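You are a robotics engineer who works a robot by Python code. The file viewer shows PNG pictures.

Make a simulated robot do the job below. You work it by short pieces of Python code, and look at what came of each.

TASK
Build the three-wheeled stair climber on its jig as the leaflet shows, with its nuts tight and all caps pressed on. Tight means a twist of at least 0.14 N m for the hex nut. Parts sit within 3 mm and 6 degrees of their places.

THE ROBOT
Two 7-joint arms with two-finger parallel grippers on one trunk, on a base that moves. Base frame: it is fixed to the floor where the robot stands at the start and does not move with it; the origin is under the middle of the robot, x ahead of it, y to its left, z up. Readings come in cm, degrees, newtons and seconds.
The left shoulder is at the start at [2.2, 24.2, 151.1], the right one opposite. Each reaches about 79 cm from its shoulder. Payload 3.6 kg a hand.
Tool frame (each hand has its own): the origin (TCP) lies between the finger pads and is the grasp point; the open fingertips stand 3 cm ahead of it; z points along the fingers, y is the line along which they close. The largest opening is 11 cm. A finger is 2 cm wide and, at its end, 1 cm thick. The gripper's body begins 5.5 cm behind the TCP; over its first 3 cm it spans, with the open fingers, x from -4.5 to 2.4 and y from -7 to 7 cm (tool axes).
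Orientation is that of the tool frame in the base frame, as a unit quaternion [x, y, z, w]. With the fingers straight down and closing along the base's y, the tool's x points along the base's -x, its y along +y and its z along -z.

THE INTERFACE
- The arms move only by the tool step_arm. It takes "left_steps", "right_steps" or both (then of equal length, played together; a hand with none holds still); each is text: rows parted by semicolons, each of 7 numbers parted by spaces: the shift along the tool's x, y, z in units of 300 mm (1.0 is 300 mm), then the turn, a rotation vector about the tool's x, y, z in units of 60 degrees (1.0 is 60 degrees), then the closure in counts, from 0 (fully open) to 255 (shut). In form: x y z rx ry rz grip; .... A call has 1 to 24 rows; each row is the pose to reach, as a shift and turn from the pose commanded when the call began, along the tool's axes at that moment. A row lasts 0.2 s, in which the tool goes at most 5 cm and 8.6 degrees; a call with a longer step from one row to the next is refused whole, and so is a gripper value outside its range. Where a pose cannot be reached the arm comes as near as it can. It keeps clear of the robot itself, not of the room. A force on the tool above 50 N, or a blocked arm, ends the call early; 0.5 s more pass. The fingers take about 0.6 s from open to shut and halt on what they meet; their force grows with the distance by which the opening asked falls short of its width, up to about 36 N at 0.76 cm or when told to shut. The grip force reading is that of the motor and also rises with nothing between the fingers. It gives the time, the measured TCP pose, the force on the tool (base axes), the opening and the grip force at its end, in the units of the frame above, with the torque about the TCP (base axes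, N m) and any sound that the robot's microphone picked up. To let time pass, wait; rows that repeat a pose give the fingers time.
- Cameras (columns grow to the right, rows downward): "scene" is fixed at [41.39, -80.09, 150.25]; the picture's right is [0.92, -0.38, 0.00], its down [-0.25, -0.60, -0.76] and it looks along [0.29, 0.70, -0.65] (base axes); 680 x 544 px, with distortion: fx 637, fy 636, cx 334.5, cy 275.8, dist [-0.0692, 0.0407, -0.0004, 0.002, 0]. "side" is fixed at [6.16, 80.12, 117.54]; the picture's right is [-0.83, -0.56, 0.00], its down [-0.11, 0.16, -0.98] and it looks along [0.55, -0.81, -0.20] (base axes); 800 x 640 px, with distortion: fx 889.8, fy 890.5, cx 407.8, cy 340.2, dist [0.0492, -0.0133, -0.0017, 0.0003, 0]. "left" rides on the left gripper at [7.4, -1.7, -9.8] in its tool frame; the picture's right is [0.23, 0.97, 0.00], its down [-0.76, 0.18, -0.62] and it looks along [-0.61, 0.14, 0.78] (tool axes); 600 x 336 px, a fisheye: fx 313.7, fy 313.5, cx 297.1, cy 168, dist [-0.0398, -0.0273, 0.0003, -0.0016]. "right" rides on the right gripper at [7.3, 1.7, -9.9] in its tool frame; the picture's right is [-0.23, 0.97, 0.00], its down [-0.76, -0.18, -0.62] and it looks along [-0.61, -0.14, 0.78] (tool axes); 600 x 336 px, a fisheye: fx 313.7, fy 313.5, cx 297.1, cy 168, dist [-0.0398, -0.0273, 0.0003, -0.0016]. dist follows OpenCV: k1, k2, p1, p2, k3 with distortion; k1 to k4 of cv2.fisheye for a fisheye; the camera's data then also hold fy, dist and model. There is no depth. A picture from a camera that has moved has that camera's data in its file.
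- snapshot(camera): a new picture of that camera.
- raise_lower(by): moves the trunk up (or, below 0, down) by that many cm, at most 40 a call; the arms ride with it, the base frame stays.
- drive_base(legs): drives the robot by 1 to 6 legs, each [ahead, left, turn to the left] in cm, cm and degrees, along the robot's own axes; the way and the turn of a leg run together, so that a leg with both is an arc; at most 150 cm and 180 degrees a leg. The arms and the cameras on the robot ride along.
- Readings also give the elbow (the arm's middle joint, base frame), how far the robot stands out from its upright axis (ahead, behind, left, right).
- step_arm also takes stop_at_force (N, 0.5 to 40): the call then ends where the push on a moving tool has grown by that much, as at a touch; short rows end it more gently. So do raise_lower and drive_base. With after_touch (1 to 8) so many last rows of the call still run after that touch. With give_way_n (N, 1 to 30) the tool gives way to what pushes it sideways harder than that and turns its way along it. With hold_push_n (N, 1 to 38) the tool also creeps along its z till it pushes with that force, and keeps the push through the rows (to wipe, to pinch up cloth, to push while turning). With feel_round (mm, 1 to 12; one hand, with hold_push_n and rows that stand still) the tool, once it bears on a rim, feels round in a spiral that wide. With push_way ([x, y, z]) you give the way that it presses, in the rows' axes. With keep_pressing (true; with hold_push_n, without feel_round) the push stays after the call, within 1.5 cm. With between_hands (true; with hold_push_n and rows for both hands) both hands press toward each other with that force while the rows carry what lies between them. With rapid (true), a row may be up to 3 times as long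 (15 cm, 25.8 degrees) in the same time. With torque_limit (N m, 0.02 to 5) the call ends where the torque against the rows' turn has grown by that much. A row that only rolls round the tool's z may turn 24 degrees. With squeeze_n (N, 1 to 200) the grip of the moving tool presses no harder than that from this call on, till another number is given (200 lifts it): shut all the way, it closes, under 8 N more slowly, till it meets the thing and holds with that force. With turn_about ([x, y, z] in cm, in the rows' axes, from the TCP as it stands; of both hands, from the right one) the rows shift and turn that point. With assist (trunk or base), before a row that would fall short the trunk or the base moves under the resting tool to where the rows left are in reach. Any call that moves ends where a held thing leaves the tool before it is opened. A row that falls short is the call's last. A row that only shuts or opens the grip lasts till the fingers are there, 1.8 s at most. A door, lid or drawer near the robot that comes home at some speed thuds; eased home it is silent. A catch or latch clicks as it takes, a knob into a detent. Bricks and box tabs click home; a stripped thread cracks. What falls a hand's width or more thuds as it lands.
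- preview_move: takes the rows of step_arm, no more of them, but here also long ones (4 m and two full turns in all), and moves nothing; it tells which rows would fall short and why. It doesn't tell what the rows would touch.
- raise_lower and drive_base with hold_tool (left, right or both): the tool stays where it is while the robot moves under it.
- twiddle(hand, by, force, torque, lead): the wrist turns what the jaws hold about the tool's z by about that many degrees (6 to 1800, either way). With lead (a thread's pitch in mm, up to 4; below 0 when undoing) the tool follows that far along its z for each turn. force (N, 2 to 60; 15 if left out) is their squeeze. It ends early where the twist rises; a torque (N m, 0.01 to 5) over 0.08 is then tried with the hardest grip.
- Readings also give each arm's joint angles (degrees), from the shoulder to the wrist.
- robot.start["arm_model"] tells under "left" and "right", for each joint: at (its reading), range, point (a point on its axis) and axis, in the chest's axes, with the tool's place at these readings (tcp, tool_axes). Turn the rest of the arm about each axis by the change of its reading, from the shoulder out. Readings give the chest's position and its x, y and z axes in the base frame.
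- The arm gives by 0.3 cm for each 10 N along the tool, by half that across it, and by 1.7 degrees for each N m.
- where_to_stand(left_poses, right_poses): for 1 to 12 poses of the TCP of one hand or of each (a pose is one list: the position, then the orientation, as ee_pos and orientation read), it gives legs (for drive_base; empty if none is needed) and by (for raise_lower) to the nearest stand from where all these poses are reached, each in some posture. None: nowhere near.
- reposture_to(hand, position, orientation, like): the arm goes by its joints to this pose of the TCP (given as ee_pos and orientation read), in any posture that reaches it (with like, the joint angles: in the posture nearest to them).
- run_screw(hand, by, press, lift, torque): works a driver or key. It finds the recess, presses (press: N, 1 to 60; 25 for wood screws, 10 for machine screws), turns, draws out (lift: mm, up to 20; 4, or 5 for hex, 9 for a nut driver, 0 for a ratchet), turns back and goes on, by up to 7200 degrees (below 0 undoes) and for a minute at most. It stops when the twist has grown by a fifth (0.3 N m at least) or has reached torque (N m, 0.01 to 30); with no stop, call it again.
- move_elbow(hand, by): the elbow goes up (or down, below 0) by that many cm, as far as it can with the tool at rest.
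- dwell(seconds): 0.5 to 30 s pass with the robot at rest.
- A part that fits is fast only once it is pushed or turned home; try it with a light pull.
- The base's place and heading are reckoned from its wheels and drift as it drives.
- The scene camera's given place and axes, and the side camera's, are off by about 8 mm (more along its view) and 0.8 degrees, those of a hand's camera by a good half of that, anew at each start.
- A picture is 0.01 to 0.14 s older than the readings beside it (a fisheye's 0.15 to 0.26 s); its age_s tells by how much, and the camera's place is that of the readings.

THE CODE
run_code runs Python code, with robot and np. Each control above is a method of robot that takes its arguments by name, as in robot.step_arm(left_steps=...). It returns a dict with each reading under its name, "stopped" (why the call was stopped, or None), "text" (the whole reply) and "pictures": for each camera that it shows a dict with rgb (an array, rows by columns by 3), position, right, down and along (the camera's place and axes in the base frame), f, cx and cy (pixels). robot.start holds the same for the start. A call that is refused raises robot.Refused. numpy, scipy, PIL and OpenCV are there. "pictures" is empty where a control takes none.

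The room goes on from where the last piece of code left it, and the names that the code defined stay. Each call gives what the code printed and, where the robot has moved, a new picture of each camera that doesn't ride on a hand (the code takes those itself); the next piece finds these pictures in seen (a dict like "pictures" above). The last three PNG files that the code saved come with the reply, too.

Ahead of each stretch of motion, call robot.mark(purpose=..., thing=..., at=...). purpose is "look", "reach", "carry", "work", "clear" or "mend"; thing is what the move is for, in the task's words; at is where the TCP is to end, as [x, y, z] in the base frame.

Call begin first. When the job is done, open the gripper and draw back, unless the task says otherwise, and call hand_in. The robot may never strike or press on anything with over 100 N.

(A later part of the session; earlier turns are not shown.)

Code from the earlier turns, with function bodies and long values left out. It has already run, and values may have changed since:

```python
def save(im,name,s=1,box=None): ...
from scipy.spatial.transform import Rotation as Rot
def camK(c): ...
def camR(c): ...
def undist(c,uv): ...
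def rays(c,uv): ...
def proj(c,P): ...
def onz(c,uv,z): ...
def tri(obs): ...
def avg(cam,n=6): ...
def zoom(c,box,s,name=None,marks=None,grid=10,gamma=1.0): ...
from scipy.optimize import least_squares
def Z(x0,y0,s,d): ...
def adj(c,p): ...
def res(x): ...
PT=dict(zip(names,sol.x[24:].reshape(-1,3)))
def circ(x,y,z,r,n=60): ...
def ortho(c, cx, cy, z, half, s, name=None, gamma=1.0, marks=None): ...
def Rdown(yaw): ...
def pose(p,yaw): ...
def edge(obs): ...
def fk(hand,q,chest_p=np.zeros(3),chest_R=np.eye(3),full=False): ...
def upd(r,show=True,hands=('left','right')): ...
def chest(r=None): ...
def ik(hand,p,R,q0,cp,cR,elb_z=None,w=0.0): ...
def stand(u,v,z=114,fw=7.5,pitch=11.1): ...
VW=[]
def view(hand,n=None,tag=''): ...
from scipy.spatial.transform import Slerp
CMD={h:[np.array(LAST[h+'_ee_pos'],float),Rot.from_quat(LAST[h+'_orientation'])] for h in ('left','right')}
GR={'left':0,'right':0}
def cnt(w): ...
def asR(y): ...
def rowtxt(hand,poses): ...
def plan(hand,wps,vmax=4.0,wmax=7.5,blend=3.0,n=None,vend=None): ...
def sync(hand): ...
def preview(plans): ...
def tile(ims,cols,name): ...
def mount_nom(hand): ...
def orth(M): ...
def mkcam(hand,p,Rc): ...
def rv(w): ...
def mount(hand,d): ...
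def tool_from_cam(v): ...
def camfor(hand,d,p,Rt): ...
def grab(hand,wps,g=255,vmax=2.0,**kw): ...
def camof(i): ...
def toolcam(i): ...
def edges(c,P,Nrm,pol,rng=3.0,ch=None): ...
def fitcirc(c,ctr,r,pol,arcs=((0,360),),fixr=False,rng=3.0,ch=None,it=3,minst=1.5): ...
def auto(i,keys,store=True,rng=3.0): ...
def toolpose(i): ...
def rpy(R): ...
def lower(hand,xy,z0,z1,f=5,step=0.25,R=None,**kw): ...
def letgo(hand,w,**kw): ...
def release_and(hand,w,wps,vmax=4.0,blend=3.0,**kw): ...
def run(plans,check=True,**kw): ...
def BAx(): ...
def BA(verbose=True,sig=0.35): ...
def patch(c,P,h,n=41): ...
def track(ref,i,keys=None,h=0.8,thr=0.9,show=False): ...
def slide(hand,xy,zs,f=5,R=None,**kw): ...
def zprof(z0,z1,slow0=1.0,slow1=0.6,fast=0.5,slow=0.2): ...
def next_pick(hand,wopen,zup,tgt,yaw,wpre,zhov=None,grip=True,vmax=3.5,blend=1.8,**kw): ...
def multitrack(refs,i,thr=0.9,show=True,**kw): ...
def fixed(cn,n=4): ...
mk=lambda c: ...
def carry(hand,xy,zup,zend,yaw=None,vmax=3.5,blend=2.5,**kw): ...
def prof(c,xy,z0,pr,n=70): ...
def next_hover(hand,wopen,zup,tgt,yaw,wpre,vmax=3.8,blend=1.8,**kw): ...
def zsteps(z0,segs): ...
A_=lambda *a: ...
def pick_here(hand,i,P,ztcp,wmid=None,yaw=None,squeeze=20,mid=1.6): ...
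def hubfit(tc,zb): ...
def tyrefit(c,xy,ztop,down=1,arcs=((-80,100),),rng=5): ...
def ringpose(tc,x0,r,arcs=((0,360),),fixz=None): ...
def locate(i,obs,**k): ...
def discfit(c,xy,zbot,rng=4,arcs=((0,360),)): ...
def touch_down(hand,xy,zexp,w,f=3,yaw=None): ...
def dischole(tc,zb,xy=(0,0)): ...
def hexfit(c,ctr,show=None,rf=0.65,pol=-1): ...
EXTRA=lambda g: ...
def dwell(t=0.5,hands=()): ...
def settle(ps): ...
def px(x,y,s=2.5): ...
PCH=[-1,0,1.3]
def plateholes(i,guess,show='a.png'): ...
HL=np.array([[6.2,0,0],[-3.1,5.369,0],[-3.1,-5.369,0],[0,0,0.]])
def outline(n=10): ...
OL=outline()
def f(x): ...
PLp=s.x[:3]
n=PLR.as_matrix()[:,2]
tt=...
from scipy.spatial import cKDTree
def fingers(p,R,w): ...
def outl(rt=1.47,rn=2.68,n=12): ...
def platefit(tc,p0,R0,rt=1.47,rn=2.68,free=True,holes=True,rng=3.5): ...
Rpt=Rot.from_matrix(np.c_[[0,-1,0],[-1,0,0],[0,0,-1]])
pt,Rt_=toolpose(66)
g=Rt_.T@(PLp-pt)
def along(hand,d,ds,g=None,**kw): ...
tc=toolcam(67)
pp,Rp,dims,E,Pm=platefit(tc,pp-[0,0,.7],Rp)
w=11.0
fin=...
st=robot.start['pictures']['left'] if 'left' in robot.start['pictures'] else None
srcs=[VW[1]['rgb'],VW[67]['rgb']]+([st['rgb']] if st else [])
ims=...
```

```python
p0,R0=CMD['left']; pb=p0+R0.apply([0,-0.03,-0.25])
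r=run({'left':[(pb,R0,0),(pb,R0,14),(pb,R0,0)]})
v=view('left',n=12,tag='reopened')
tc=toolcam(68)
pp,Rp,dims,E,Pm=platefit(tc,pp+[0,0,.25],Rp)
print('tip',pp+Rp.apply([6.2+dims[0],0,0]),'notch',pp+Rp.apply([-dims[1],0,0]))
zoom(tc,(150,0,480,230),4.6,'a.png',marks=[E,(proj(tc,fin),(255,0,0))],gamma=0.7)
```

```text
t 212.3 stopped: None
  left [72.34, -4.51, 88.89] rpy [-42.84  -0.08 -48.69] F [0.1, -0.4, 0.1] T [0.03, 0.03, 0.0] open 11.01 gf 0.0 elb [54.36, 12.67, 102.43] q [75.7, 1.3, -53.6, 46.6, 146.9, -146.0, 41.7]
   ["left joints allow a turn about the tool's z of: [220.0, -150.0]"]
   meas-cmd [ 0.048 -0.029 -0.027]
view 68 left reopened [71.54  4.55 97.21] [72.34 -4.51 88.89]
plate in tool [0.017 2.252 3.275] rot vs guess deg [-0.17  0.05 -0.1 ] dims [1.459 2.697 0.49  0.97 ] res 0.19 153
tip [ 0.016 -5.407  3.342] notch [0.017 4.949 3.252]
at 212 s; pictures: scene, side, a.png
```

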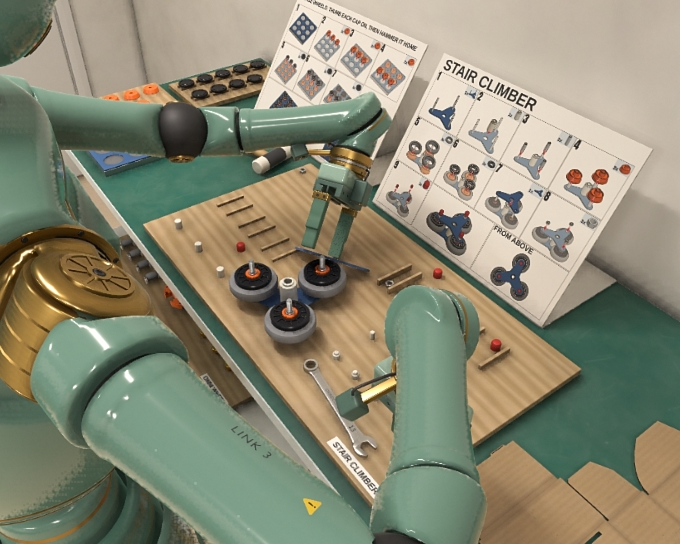

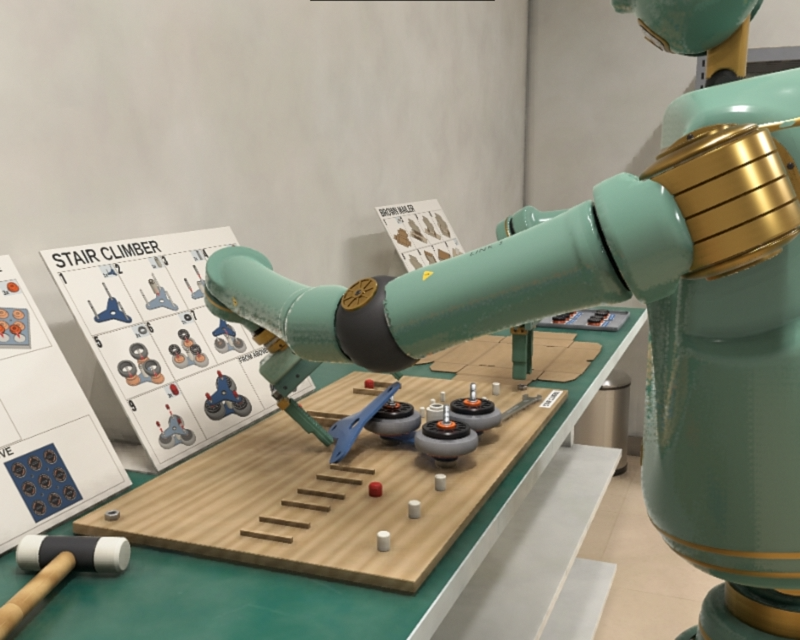

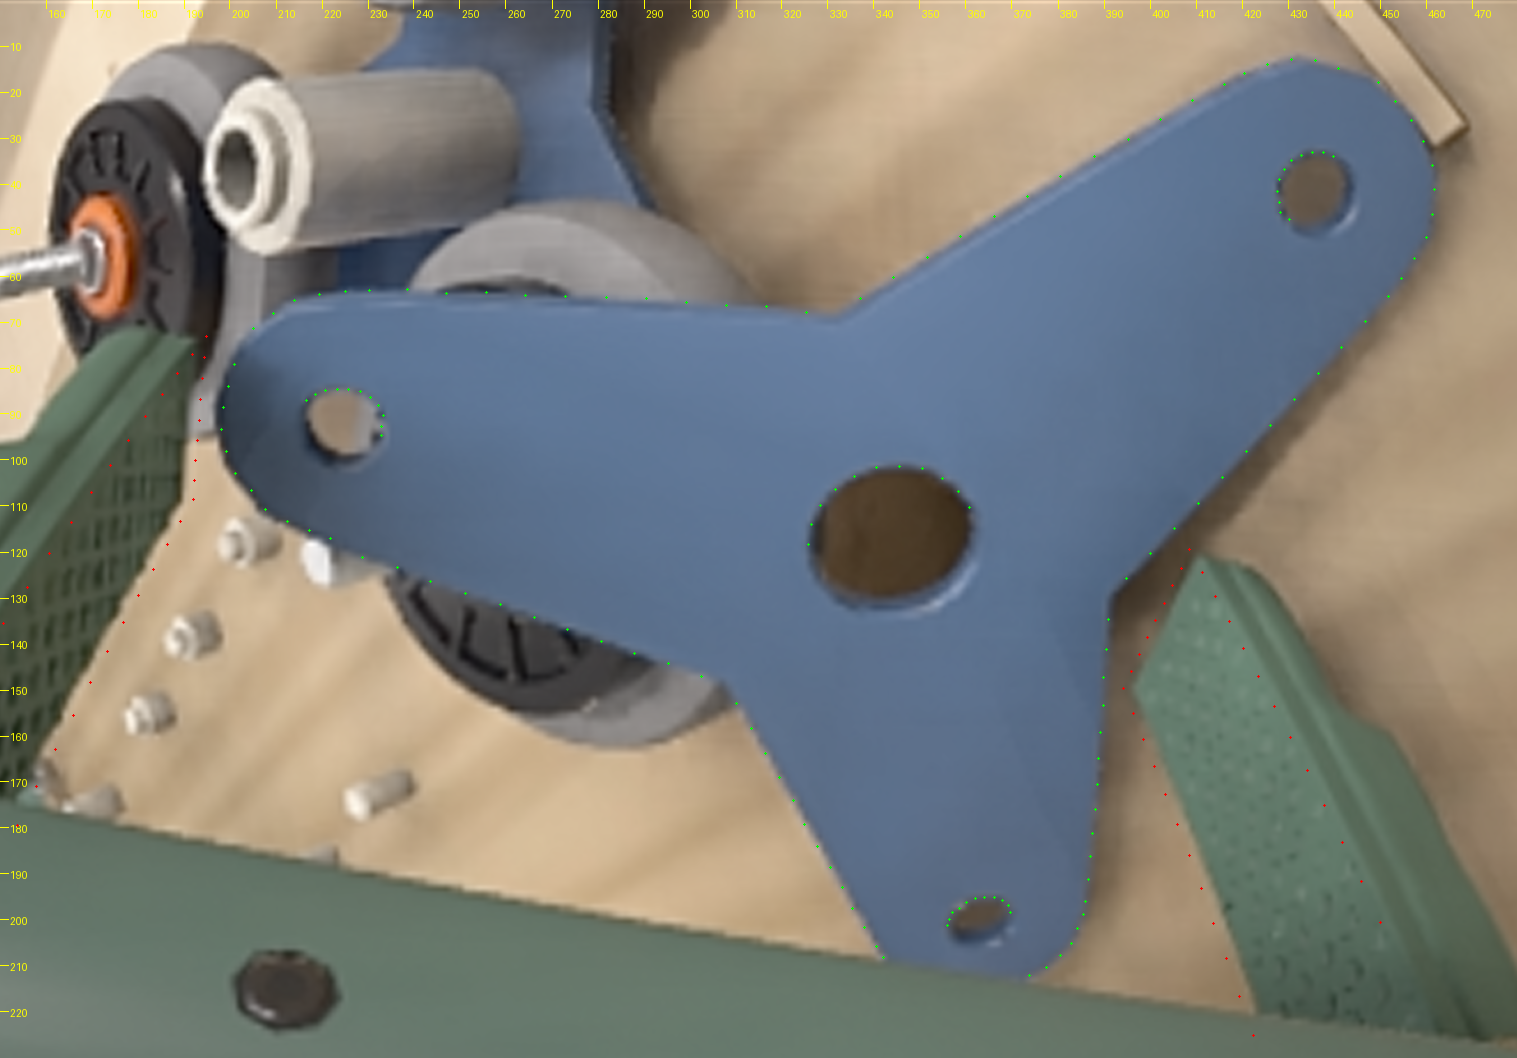

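```python
r=along('left',(0.0,-0.02),[.15,.3,.45,.6,.8,1.0,1.0],stop_at_force=2)
v=view('left',n=12,tag='pads past plate')
tc=toolcam(69)
pp,Rp,dims,E,Pm=platefit(tc,pp-[0,0,1.0],Rp)
tip=pp+Rp.apply([6.2+dims[0],0,0]); nt=pp+Rp.apply([-dims[1],0,0]); print('tip',tip,'notch',nt)
if not r['stopped'] and tip[2]<2.55 and nt[2]<2.55:
    p0,R0=CMD['left']
    r=run({'left':[(p0,R0,255)]},squeeze_n=200)
    v=view('left',n=12,tag='plate gripped again')
    tc=toolcam(70)
    pp,Rp,dims,E,Pm=platefit(tc,pp,Rp)
    tip=pp+Rp.apply([6.2+dims[0],0,0]); nt=pp+Rp.apply([-dims[1],0,0]); print('tip',tip,'notch',nt)
zoom(tc,(150,0,480,230),4.6,'a.png',marks=[E],gamma=0.7)
```

```text
t 214.0 stopped: None
  left [71.81, -5.12, 88.24] rpy [-42.84  -0.08 -48.69] F [-0.3, 0.7, 0.0] T [0.01, -0.01, 0.0] open 11.01 gf 0.1 elb [54.35, 12.96, 101.36] q [74.2, 1.6, -53.5, 48.8, 145.5, -144.6, 41.8]
   ["left joints allow a turn about the tool's z of: [230.0, -150.0]"]
   meas-cmd [ 0.037 -0.181  0.045]
view 69 left pads past plate [70.84  4.1  96.59] [71.81 -5.12 88.24]
plate in tool [0.063 2.306 2.306] rot vs guess deg [0.2  0.01 0.02] dims [1.463 2.687 0.489 0.966] res 0.19 145
tip [ 0.066 -5.356  2.346] notch [0.062 4.994 2.292]
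t 214.9 stopped: None
  left [71.85, -5.09, 88.19] rpy [-42.84  -0.08 -48.69] F [-1.0, 0.9, 0.0] T [-0.02, -0.02, -0.02] open 10.67 gf 36.2 elb [53.94, 12.8, 101.23] q [74.3, 1.5, -53.5, 48.4, 145.5, -144.7, 41.7]
   ["left joints allow a turn about the tool's z of: [230.0, -150.0]"]
   meas-cmd [ 0.077 -0.151 -0.005]
view 70 left plate gripped again [71.09  4.01 96.45] [71.85 -5.09 88.19]
plate in tool [0.042 2.285 2.249] rot vs guess deg [-0.43  0.11 -0.04] dims [1.455 2.691 0.489 0.965] res 0.20 145
tip [ 0.04  -5.369  2.345] notch [0.043 4.976 2.215]
at 215 s; pictures: scene, side, a.png
```

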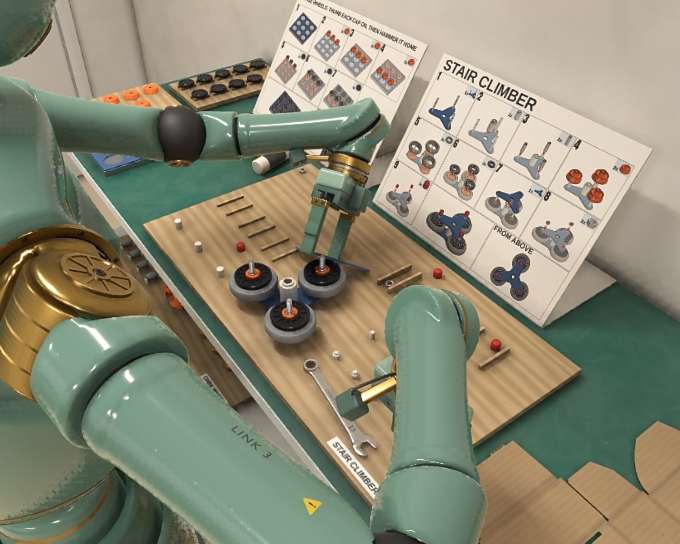

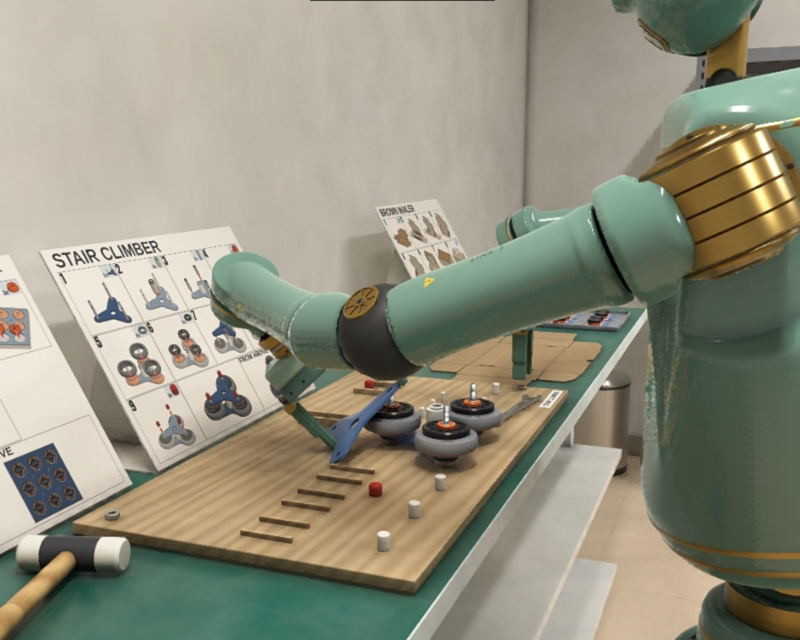

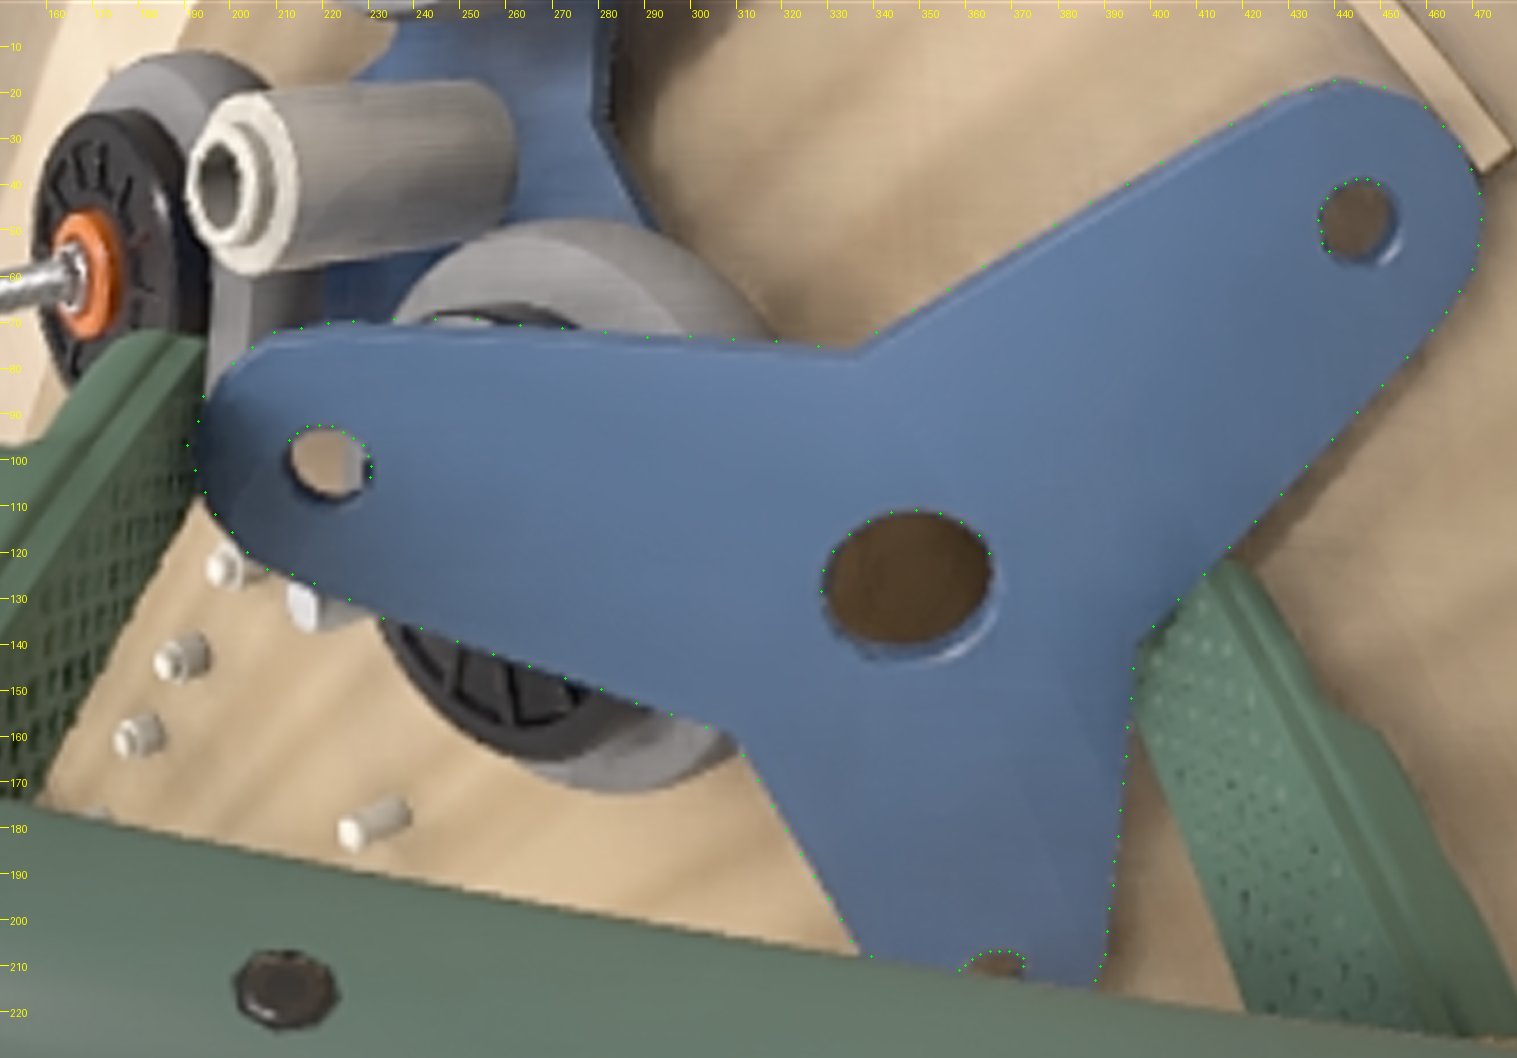

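```python
p0,R0=CMD['left']; d=n+A_(0,0,1); d/=np.linalg.norm(d)
robot.mark(purpose='carry',thing='blue top plate',at=[62.8,-13.1,89.4])
ps=[(p0+d*s,R0,255) for s in(.25,.7,1.3,1.8,2.0,2.0,2.0)]
r=run({'left':ps})
v=view('left',n=12,tag='plate lifted'); iv=len(VW)-1
tc=toolcam(iv)
pp,Rp,dims,E,Pm=platefit(tc,pp,Rp)
tip=pp+Rp.apply([6.2+dims[0],0,0]); nt=pp+Rp.apply([-dims[1],0,0]); print('tip',tip,'notch',nt); print(Rp.as_matrix())
zoom(tc,(150,0,480,230),4.6,'a.png',marks=[E],gamma=0.7)
```

```text
t 216.4 stopped: None
  left [72.23, -4.46, 90.01] rpy [-42.89   0.02 -48.73] F [-0.1, -0.3, -1.7] T [0.04, 0.0, 0.02] open 10.67 gf 36.6 elb [54.64, 13.18, 102.76] q [77.0, 2.1, -55.2, 48.1, 149.8, -146.0, 43.5]
   ["left joints allow a turn about the tool's z of: [230.0, -150.0]"]
   meas-cmd [-0.088 -0.002 -0.048]
view 71 left plate lifted [71.44  4.62 98.45] [72.23 -4.46 90.01]
plate in tool [0.045 2.287 2.255] rot vs guess deg [ 0.01 -0.    0.06] dims [1.45  2.694 0.5   0.961] res 0.21 142
tip [ 0.051 -5.362  2.35 ] notch [0.043 4.98  2.221]
[[ 0.001 -1.    -0.005]
 [-1.    -0.001 -0.012]
 [ 0.012  0.005 -1.   ]]
at 216 s; pictures: scene, side, a.png
```

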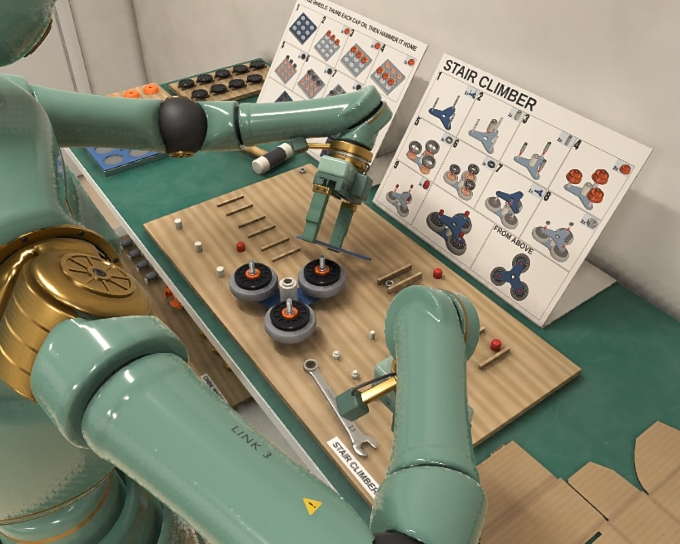

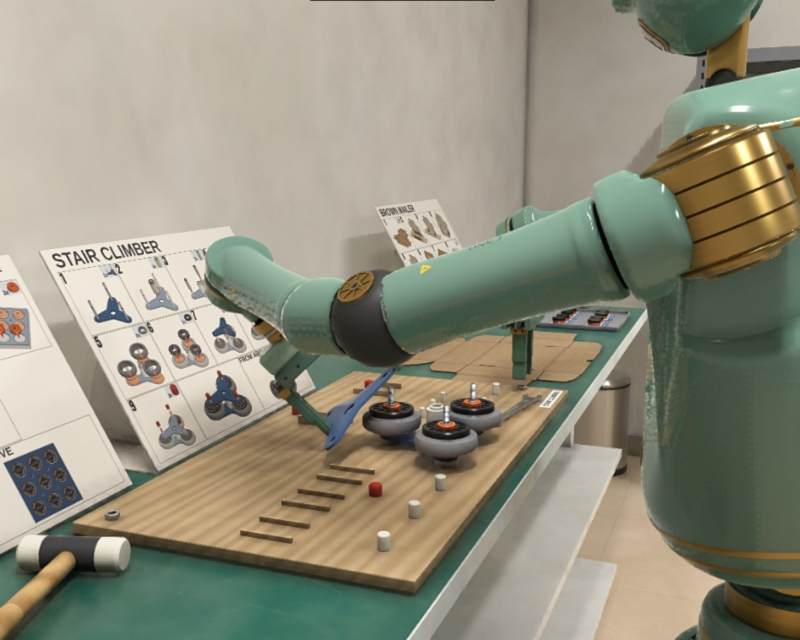

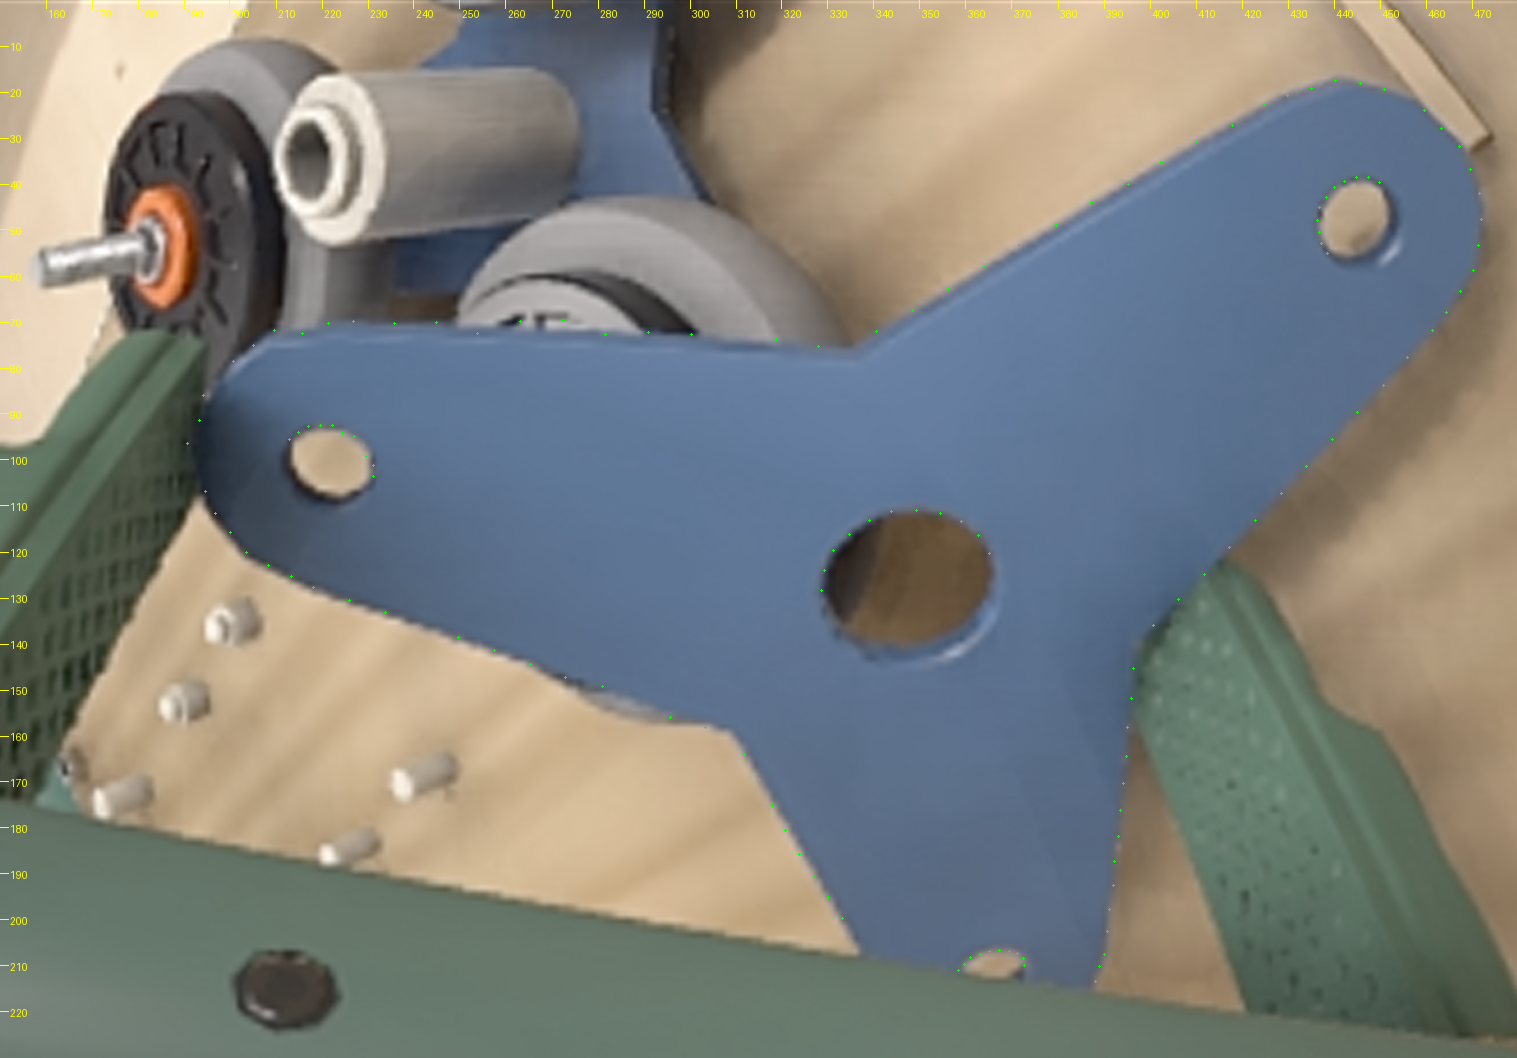

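```python
RPT=Rot.from_euler('z',252.9,degrees=True)
Rtool=RPT*Rp.inv(); print(rpy(Rtool.as_matrix()) if 'rpy' in globals() else '')
def tcp_for(ztop): return A_(*PT['O'][:2],ztop)-Rtool.apply(pp)
H=tcp_for(89.62)-A_(0,0.03,0); print(H,tcp_for(87.15))
p0,R0=CMD['left']; sl=Slerp([0,1],Rot.concatenate([R0,Rtool]))
ps=settle(plan('left',[((72.0,-4.8,94.6),sl(0.45),None),((66.5,-10.0,94.3),Rtool,None),((H[0],H[1],94.0),Rtool,None),(H,Rtool,None)],vmax=2.2,wmax=6.0,blend=2.0))
print(len(ps))
ob=np.array([[*PT[k][:2],z] for k in('At','Bt','Ct') for z in np.arange(86,88.89,.1)]); kd=cKDTree(ob)
for p_,R_,g_ in ps:
    C=R_.apply(Rp.apply(np.vstack([tt,OL])-[0,0,.4])+pp)+p_; print(np.round(p_,1),'clr %.2f minz %.2f'%(kd.query(C)[0].min(),C[:,2].min()))
print(robot.preview_move(left_steps=rowtxt('left',ps))['text'])
```

```text
[ -0.71   -0.275 -17.058]
[ 62.852 -13.088  91.903] [ 62.852 -13.058  89.433]
18
[72.3 -4.5 90.5] clr 2.11 minz 83.96
[72.2 -4.6 91.3] clr 2.57 minz 84.97
[72.2 -4.6 92.4] clr 3.19 minz 86.24
[72.  -4.8 93.3] clr 3.75 minz 87.48
[71.7 -5.  94. ] clr 4.02 minz 88.51
[71.1 -5.7 94.5] clr 3.98 minz 89.38
[70.1 -6.6 94.5] clr 3.52 minz 89.86
[69.1 -7.5 94.4] clr 3.11 minz 90.31
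[68.1 -8.5 94.4] clr 2.86 minz 90.80
[67.  -9.5 94.3] clr 2.78 minz 91.32
[ 65.8 -10.6  94.2] clr 2.76 minz 91.56
[ 64.3 -11.8  94.1] clr 2.64 minz 91.44
[ 63.  -13.   93.7] clr 2.21 minz 91.01
[ 62.9 -13.1  92.5] clr 1.03 minz 89.83
[ 62.9 -13.1  92. ] clr 0.55 minz 89.34
[ 62.9 -13.1  91.9] clr 0.43 minz 89.22
[ 62.9 -13.1  91.9] clr 0.43 minz 89.22
[ 62.9 -13.1  91.9] clr 0.43 minz 89.22
every row is in reach
at 216 s; pictures: scene, side
```

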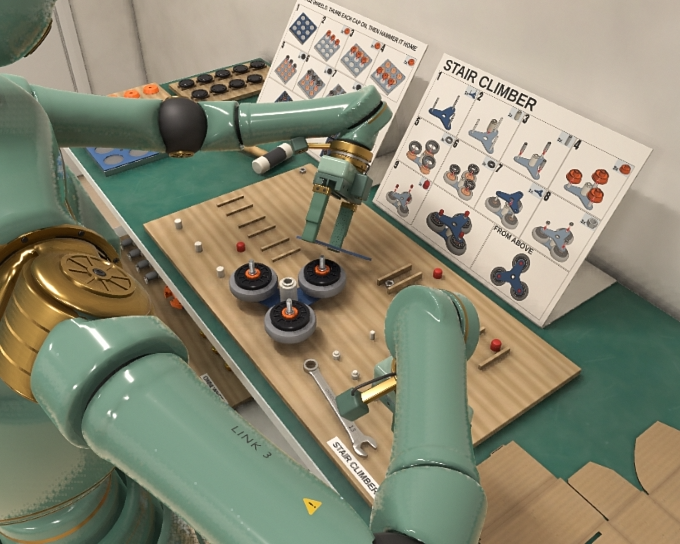

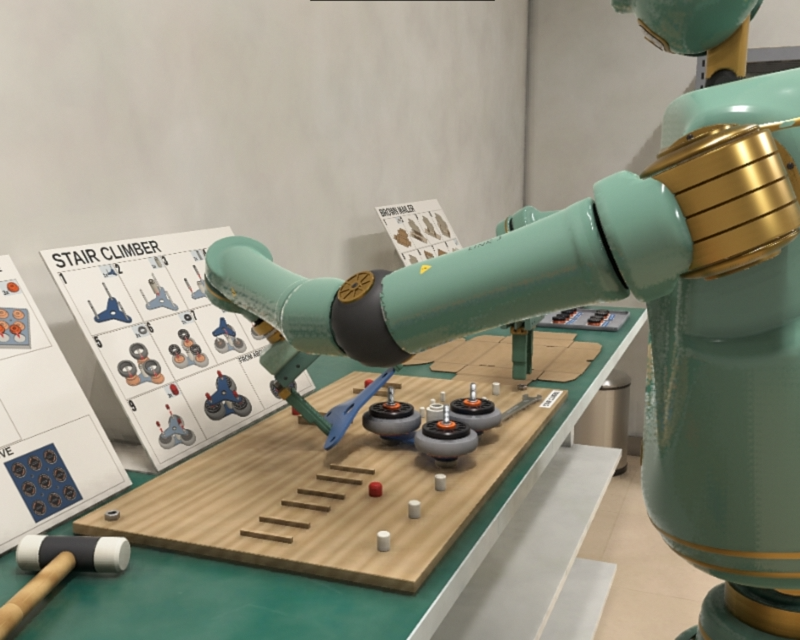

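```python
r=run({'left':ps})
v=view('left',n=12,tag='plate over bolts'); iv=len(VW)-1
tc=toolcam(iv); c=camof(iv)
pp,Rp,dims,E,Pm=platefit(tc,pp,Rp,holes=False)
zoom(c,(0,0,600,336),2.5,'a.png',grid=50,marks=[proj(c,[PT[k] for k in('At','Bt','Ct','spT','nut1','nut2','cap2','cap1','r1a','r1b','r2a','r2b','q1','q2','q3','peg1','peg2','peg3')])])
cs=fixed('scene',8); cd=fixed('side',8)
tile([zoom(cs,(220,215,360,345),5.5,gamma=0.8),zoom(cd,(355,350,515,480),5.5,gamma=0.8)],2,'b.png')
```

```text
t 220.1 stopped: None
  left [62.86, -13.24, 91.95] rpy [ -1.12  -0.28 -17.02] F [0.0, 0.5, -2.5] T [-0.03, 0.01, 0.0] open 10.67 gf 35.8 elb [55.07, 14.44, 104.95] q [83.8, 5.0, -78.1, 101.5, 120.7, -127.8, 108.6]
   ["left joints allow a turn about the tool's z of: [300.0, -120.0]"]
   meas-cmd [ 0.008 -0.152  0.047]
view 72 left plate over bolts [ 55.26 -12.51 101.83] [ 62.86 -13.24  91.95]
plate in tool [0.142 2.371 2.096] rot vs guess deg [ 2.26 -2.3   1.31] dims [1.417 2.607 0.45  0.95 ] res 0.21 96
at 220 s; pictures: scene, side, a.png, b.png
```

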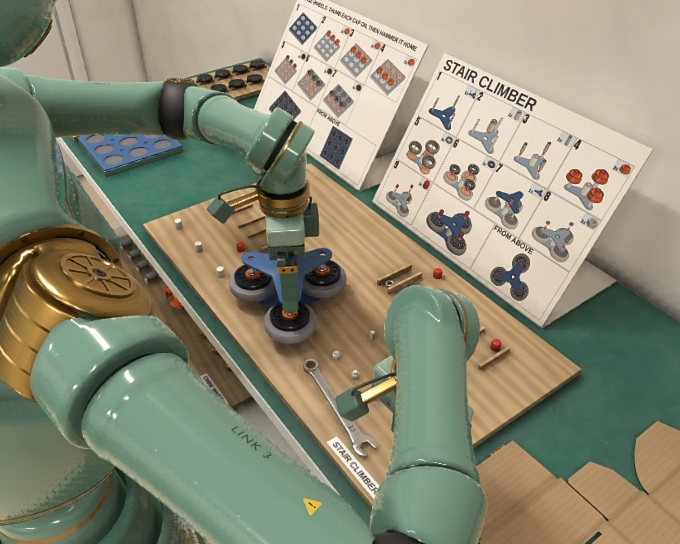

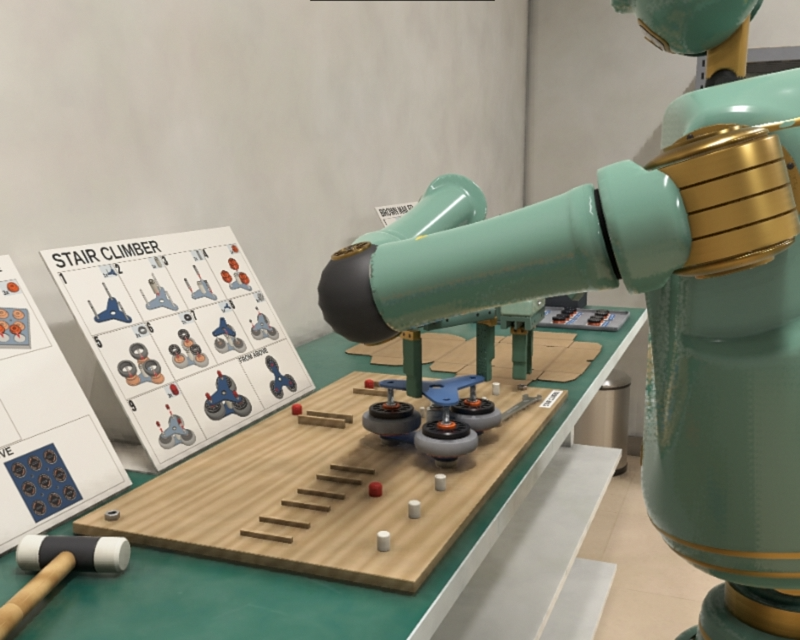

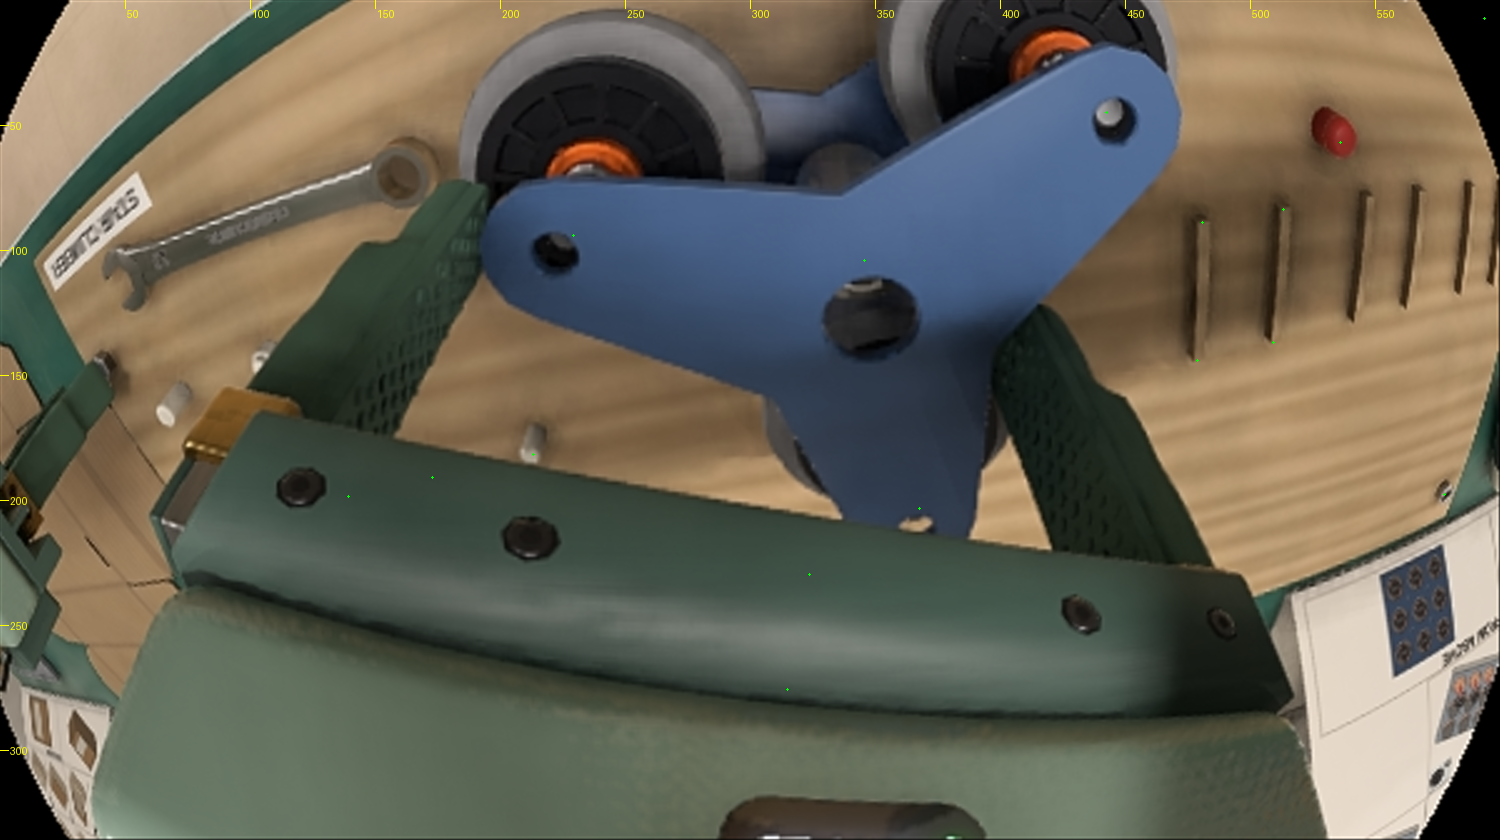

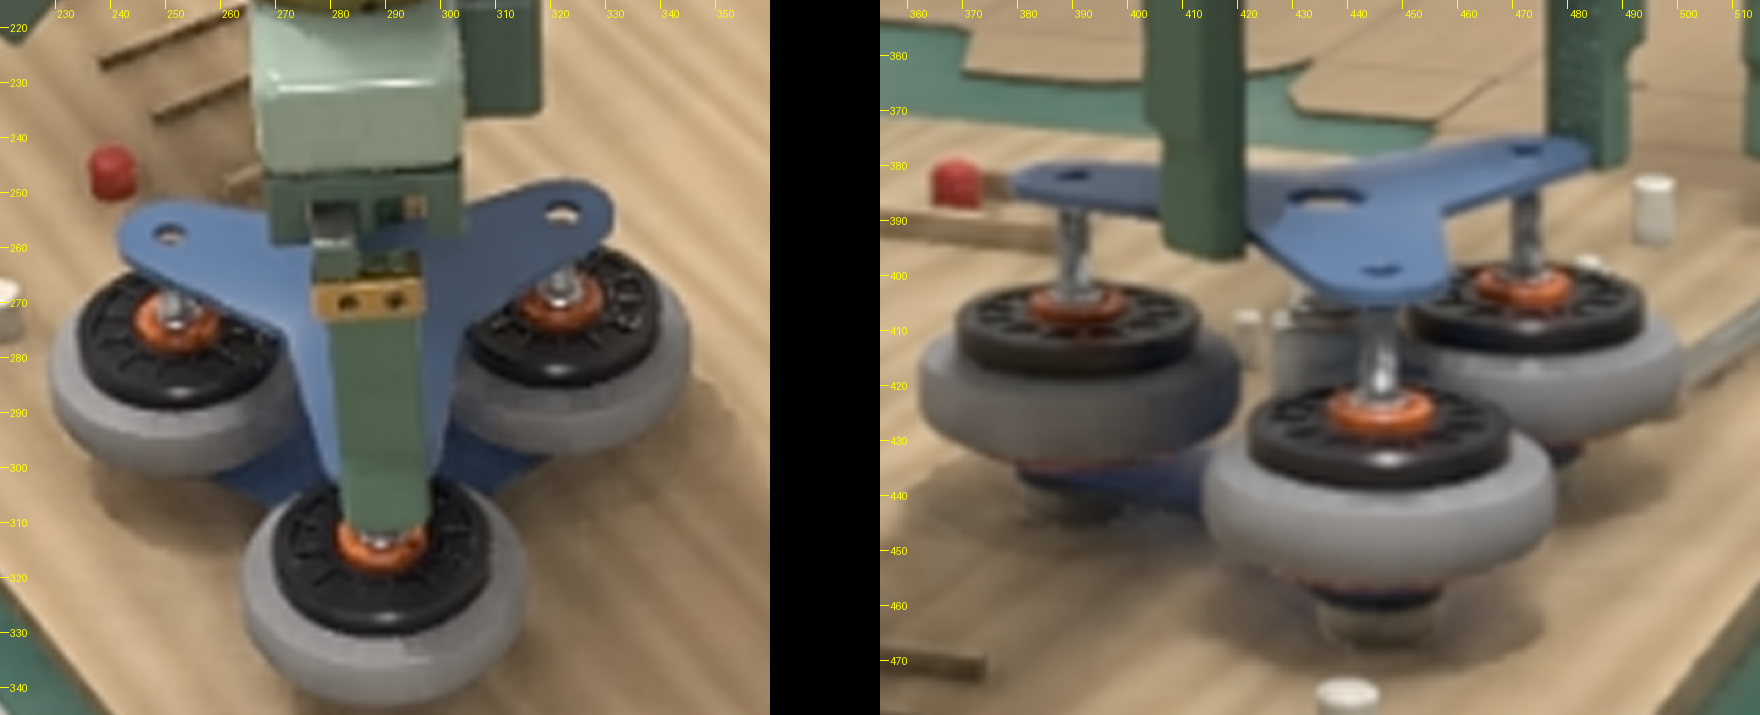

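```python
pp,Rp,dims,E,Pm=platefit(toolcam(71),A_(0.045,2.287,2.255),Rpt)
pp,Rp,dims,E,Pm=platefit(toolcam(71),pp,Rp)
c=camof(72)
fA=fitcirc(c,PT['At'],0.34,-1,rng=3); print(fA['uv'],fA['r'],fA['res'])
obs={'At':fA['uv'],'nut1':px(1445,491),'q1':px(533,455),'cap1':px(1338,139),'r1a':px(1203,223),'r1b':px(1198,360),'r2a':px(1284,210),'r2b':px(1273,341)}
p,R=locate(72,obs); c=camof(72)
for k in obs: print(k,np.round(proj(c,PT[k])[0]-obs[k],2))
for nm,ctr,r_,pol,arcs in(('discC',(*PT['Ct'][:2],85.55),2.85,1,((120,215),)),('bossC',(*PT['Ct'][:2],86.15),1.1,-1,((115,215),)),('bossA',(*PT['At'][:2],86.15),1.1,-1,((150,260),))):
    f_=fitcirc(c,ctr,r_,pol,arcs=arcs,fixr=True,ch=[1,0,0] if 'boss' in nm else None); print(nm,None if f_ is None else (f_['p'][:2]-ctr[:2],f_['res']))
Hw=R@(Rp.apply(HL)+pp).T; Hw=Hw.T+p
for h_,k in zip(Hw,('Ct','Bt','At','O')): print(k,h_,h_[:2]-PT[k][:2])
a=np.radians(np.arange(0,360,15)); an=np.c_[np.cos(a),np.sin(a),0*a]
ims=[]
for k,h_ in(('Ct',Hw[0]),('At',Hw[2]),('spT',Hw[3])):
    u=proj(c,h_)[0]; ims.append(zoom(c,(u[0]-22,u[1]-26,u[0]+22,u[1]+18),11,gamma=0.6,marks=[proj(c,h_+an*(0.45 if k!='spT' else .95)),(proj(c,PT[k]+an*(0.34 if k!='spT' else 0.55)),(255,0,0))]))
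tile(ims,3,'a.png')
```

```text
plate in tool [0.044 2.287 2.256] rot vs guess deg [-0.7   0.27  0.04] dims [1.451 2.694 0.5   0.96 ] res 0.23 142
plate in tool [0.046 2.287 2.254] rot vs guess deg [ 0.01 -0.    0.  ] dims [1.45  2.693 0.501 0.961] res 0.21 142
[443.822  45.08 ] 0.26760283221367737 0.30645374686152604
view 72 n 8 rms 1.28 tool [ 62.843 -13.276  91.966] [ -0.877  -0.204 -17.069] tool-cmd [-0.009 -0.187  0.063]
At [-0.52 -0.27]
nut1 [-0.31  0.48]
q1 [0.63 0.24]
cap1 [0.79 1.08]
r1a [-0.09 -0.25]
r1b [-0.03 -0.03]
r2a [-0.03 -0.42]
r2b [0.16 0.2 ]
discC (array([-0.11, -0.04]), np.float64(0.12936369572183215))
bossC (array([ 0.042, -0.158]), np.float64(0.0897483220347098))
bossA (array([0.008, 0.017]), np.float64(0.10895725398067106))
Ct [ 61.644 -17.037  89.697] [-0.026 -0.256]
Bt [69.512 -9.728 89.661] [ 0.01  -0.232]
At [59.249 -6.569 89.673] [-0.023 -0.206]
O [ 63.469 -11.111  89.677] [-0.014 -0.222]
at 220 s; pictures: a.png
```

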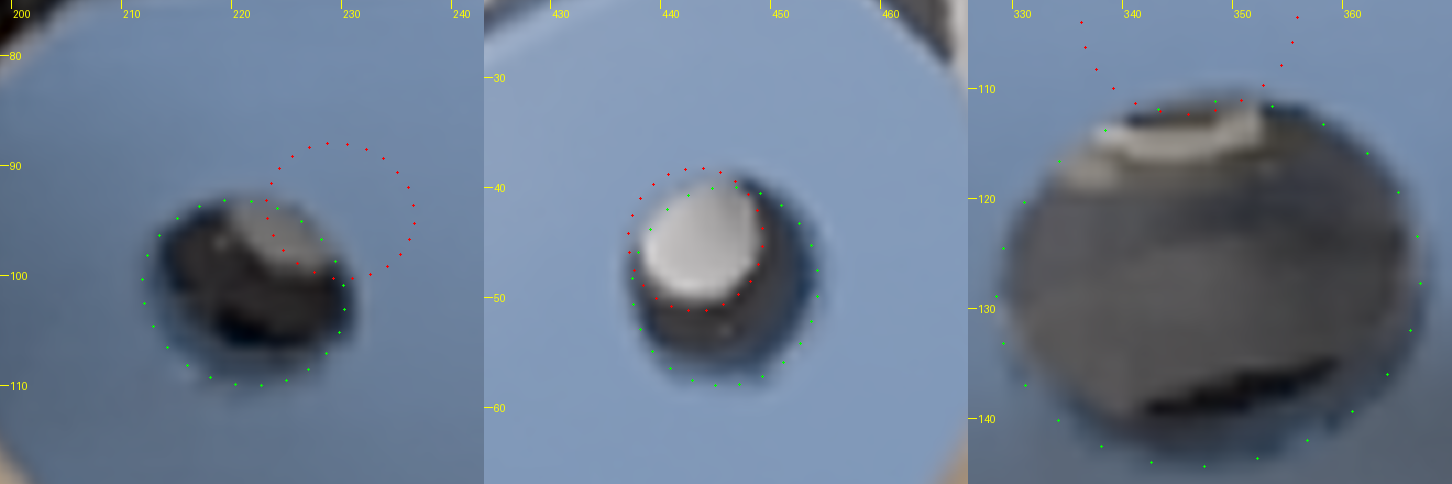

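```python
tc=toolcam(72)
# radius of the bolt's flat top from an earlier clear view
for i_,k_ in((65,'Bt'),(61,'At'),(60,'At')):
    c_=camof(i_); f_=fitcirc(c_,PT[k_],0.34,-1,rng=3); print(i_,f_ and (round(f_['r'],3),round(f_['res'],2)))
def boltfit(tc,zb,gA,gC,rb=0.33):
    out={}
    for nm,g,arcs in(('A',gA,((60,230),)),('C',gC,((165,275),))):
        P=onz(tc,g,zb)[0]; f_=fitcirc(tc,P,rb,-1,arcs=arcs,fixr=True,rng=2); out[nm]=f_
    return out
Ht=Rp.apply(HL)+pp; print(Ht)
for zb in(2.9,3.0,3.1,3.2):
    o=boltfit(tc,zb,A_(443.3,44.3),A_(226.2,94.3))
    A_t=o['A']['p']; C_t=o['C']['p']
    print(zb,'A',A_t[:2]-Ht[2,:2],'C',C_t[:2]-Ht[0,:2],'dist',np.linalg.norm(A_t-C_t),o['A']['uv'],o['C']['uv'])
tile([zoom(tc,(u[0]-15,u[1]-15,u[0]+15,u[1]+15),16,gamma=0.6,marks=[o[k]['E']]) for k in o for u in [o[k]['uv']]],2,'a.png')
```

```text
65 (np.float64(0.307), np.float64(0.15))
61 (np.float64(0.308), np.float64(0.22))
60 (np.float64(0.306), np.float64(0.18))
[[ 0.05  -3.912  2.329]
 [-5.326  5.384  2.241]
 [ 5.412  5.391  2.191]
 [ 0.046  2.287  2.254]]
2.9 A [0.115 0.157] C [0.199 0.121] dist 10.726916354357034 [443.475  43.555] [226.473  93.288]
3.0 A [0.1   0.214] C [0.145 0.109] dist 10.806726383667714 [443.485  43.622] [226.494  93.346]
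3.1 A [0.084 0.269] C [0.092 0.093] dist 10.887312700159884 [443.464  43.68 ] [226.45   93.372]
3.2 A [0.07  0.327] C [0.039 0.078] dist 10.969535127320494 [443.479  43.733] [226.418  93.408]
at 220 s; pictures: a.png
```

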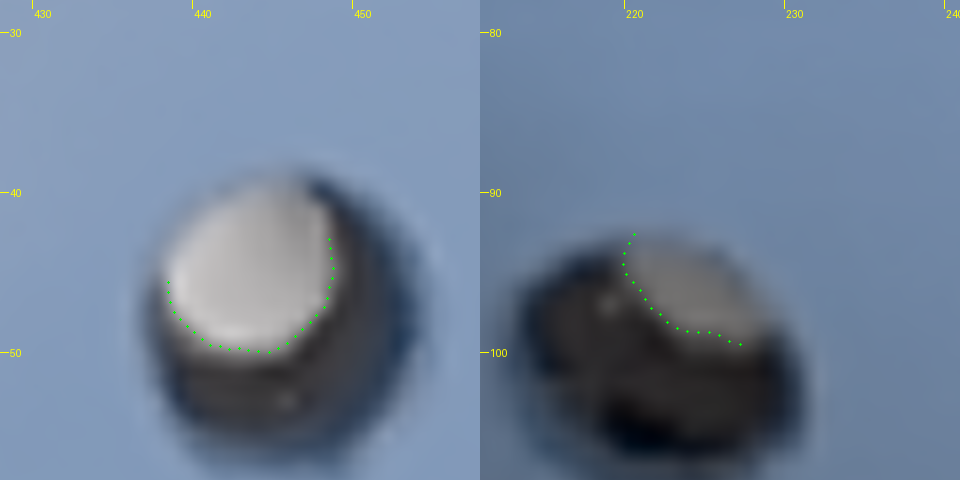

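```python
p0,R0=CMD['left']; p1=p0+A_(-0.04,0.19,-0.15)
r=run({'left':[(p0+(p1-p0)*0.6,R0,255),(p1,R0,255),(p1,R0,255),(p1,R0,255)]})
v=view('left',n=12,tag='plate over bolts 2'); iv=len(VW)-1
tc=toolcam(iv)
def boltfit2(tc,g,gA,gC,rb=0.307):
    out={}
    for nm,gu,arcs,h in(('A',gA,((60,230),),Ht[2]),('C',gC,((165,275),),Ht[0])):
        P=onz(tc,gu,h[2]+g)[0]; f_=fitcirc(tc,P,rb,-1,arcs=arcs,fixr=True,rng=2.5); out[nm]=f_
        print(g,nm,f_ and (f_['p'][:2]-h[:2],f_['uv'],round(f_['res'],2)),end=' | ')
    print(); return out
nz=Rp.apply([0,0,1.])
for g in(0.45,0.55,0.65):
    o=boltfit2(tc,g,proj(tc,Ht[2]-nz*g)[0],proj(tc,Ht[0]-nz*g)[0])
tile([zoom(tc,(u[0]-15,u[1]-15,u[0]+15,u[1]+15),16,gamma=0.6,marks=[o[k]['E'],(proj(tc,h-nz*0.55+an*0.307),(255,0,0))]) for k,h in(('A',Ht[2]),('C',Ht[0])) for u in [o[k]['uv']]],2,'a.png')
```

```text
t 221.0 stopped: None
  left [62.87, -13.07, 91.83] rpy [ -0.55  -0.2  -17.02] F [0.2, 0.5, -2.3] T [-0.05, -0.02, 0.01] open 10.67 gf 35.8 elb [55.12, 14.69, 105.16] q [83.9, 5.1, -78.5, 101.7, 120.6, -127.8, 108.8]
   ["left joints allow a turn about the tool's z of: [300.0, -120.0]"]
   meas-cmd [ 0.058 -0.172  0.077]
view 73 left plate over bolts 2 [ 55.18 -12.38 101.6 ] [ 62.87 -13.07  91.83]
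0.45 A (array([ 0.037, -0.069]), array([441.285,  44.929]), np.float64(0.1)) | 0.45 C (array([ 0.071, -0.073]), array([221.784,  96.005]), np.float64(0.12)) | 
0.55 A (array([ 0.023, -0.011]), array([441.334,  44.978]), np.float64(0.11)) | 0.55 C (array([ 0.017, -0.089]), array([221.755,  96.03 ]), np.float64(0.1)) | 
0.65 A (array([0.007, 0.045]), array([441.339,  45.042]), np.float64(0.1)) | 0.65 C (array([-0.038, -0.105]), array([221.74 ,  96.087]), np.float64(0.11)) |
at 221 s; pictures: scene, side, a.png
```

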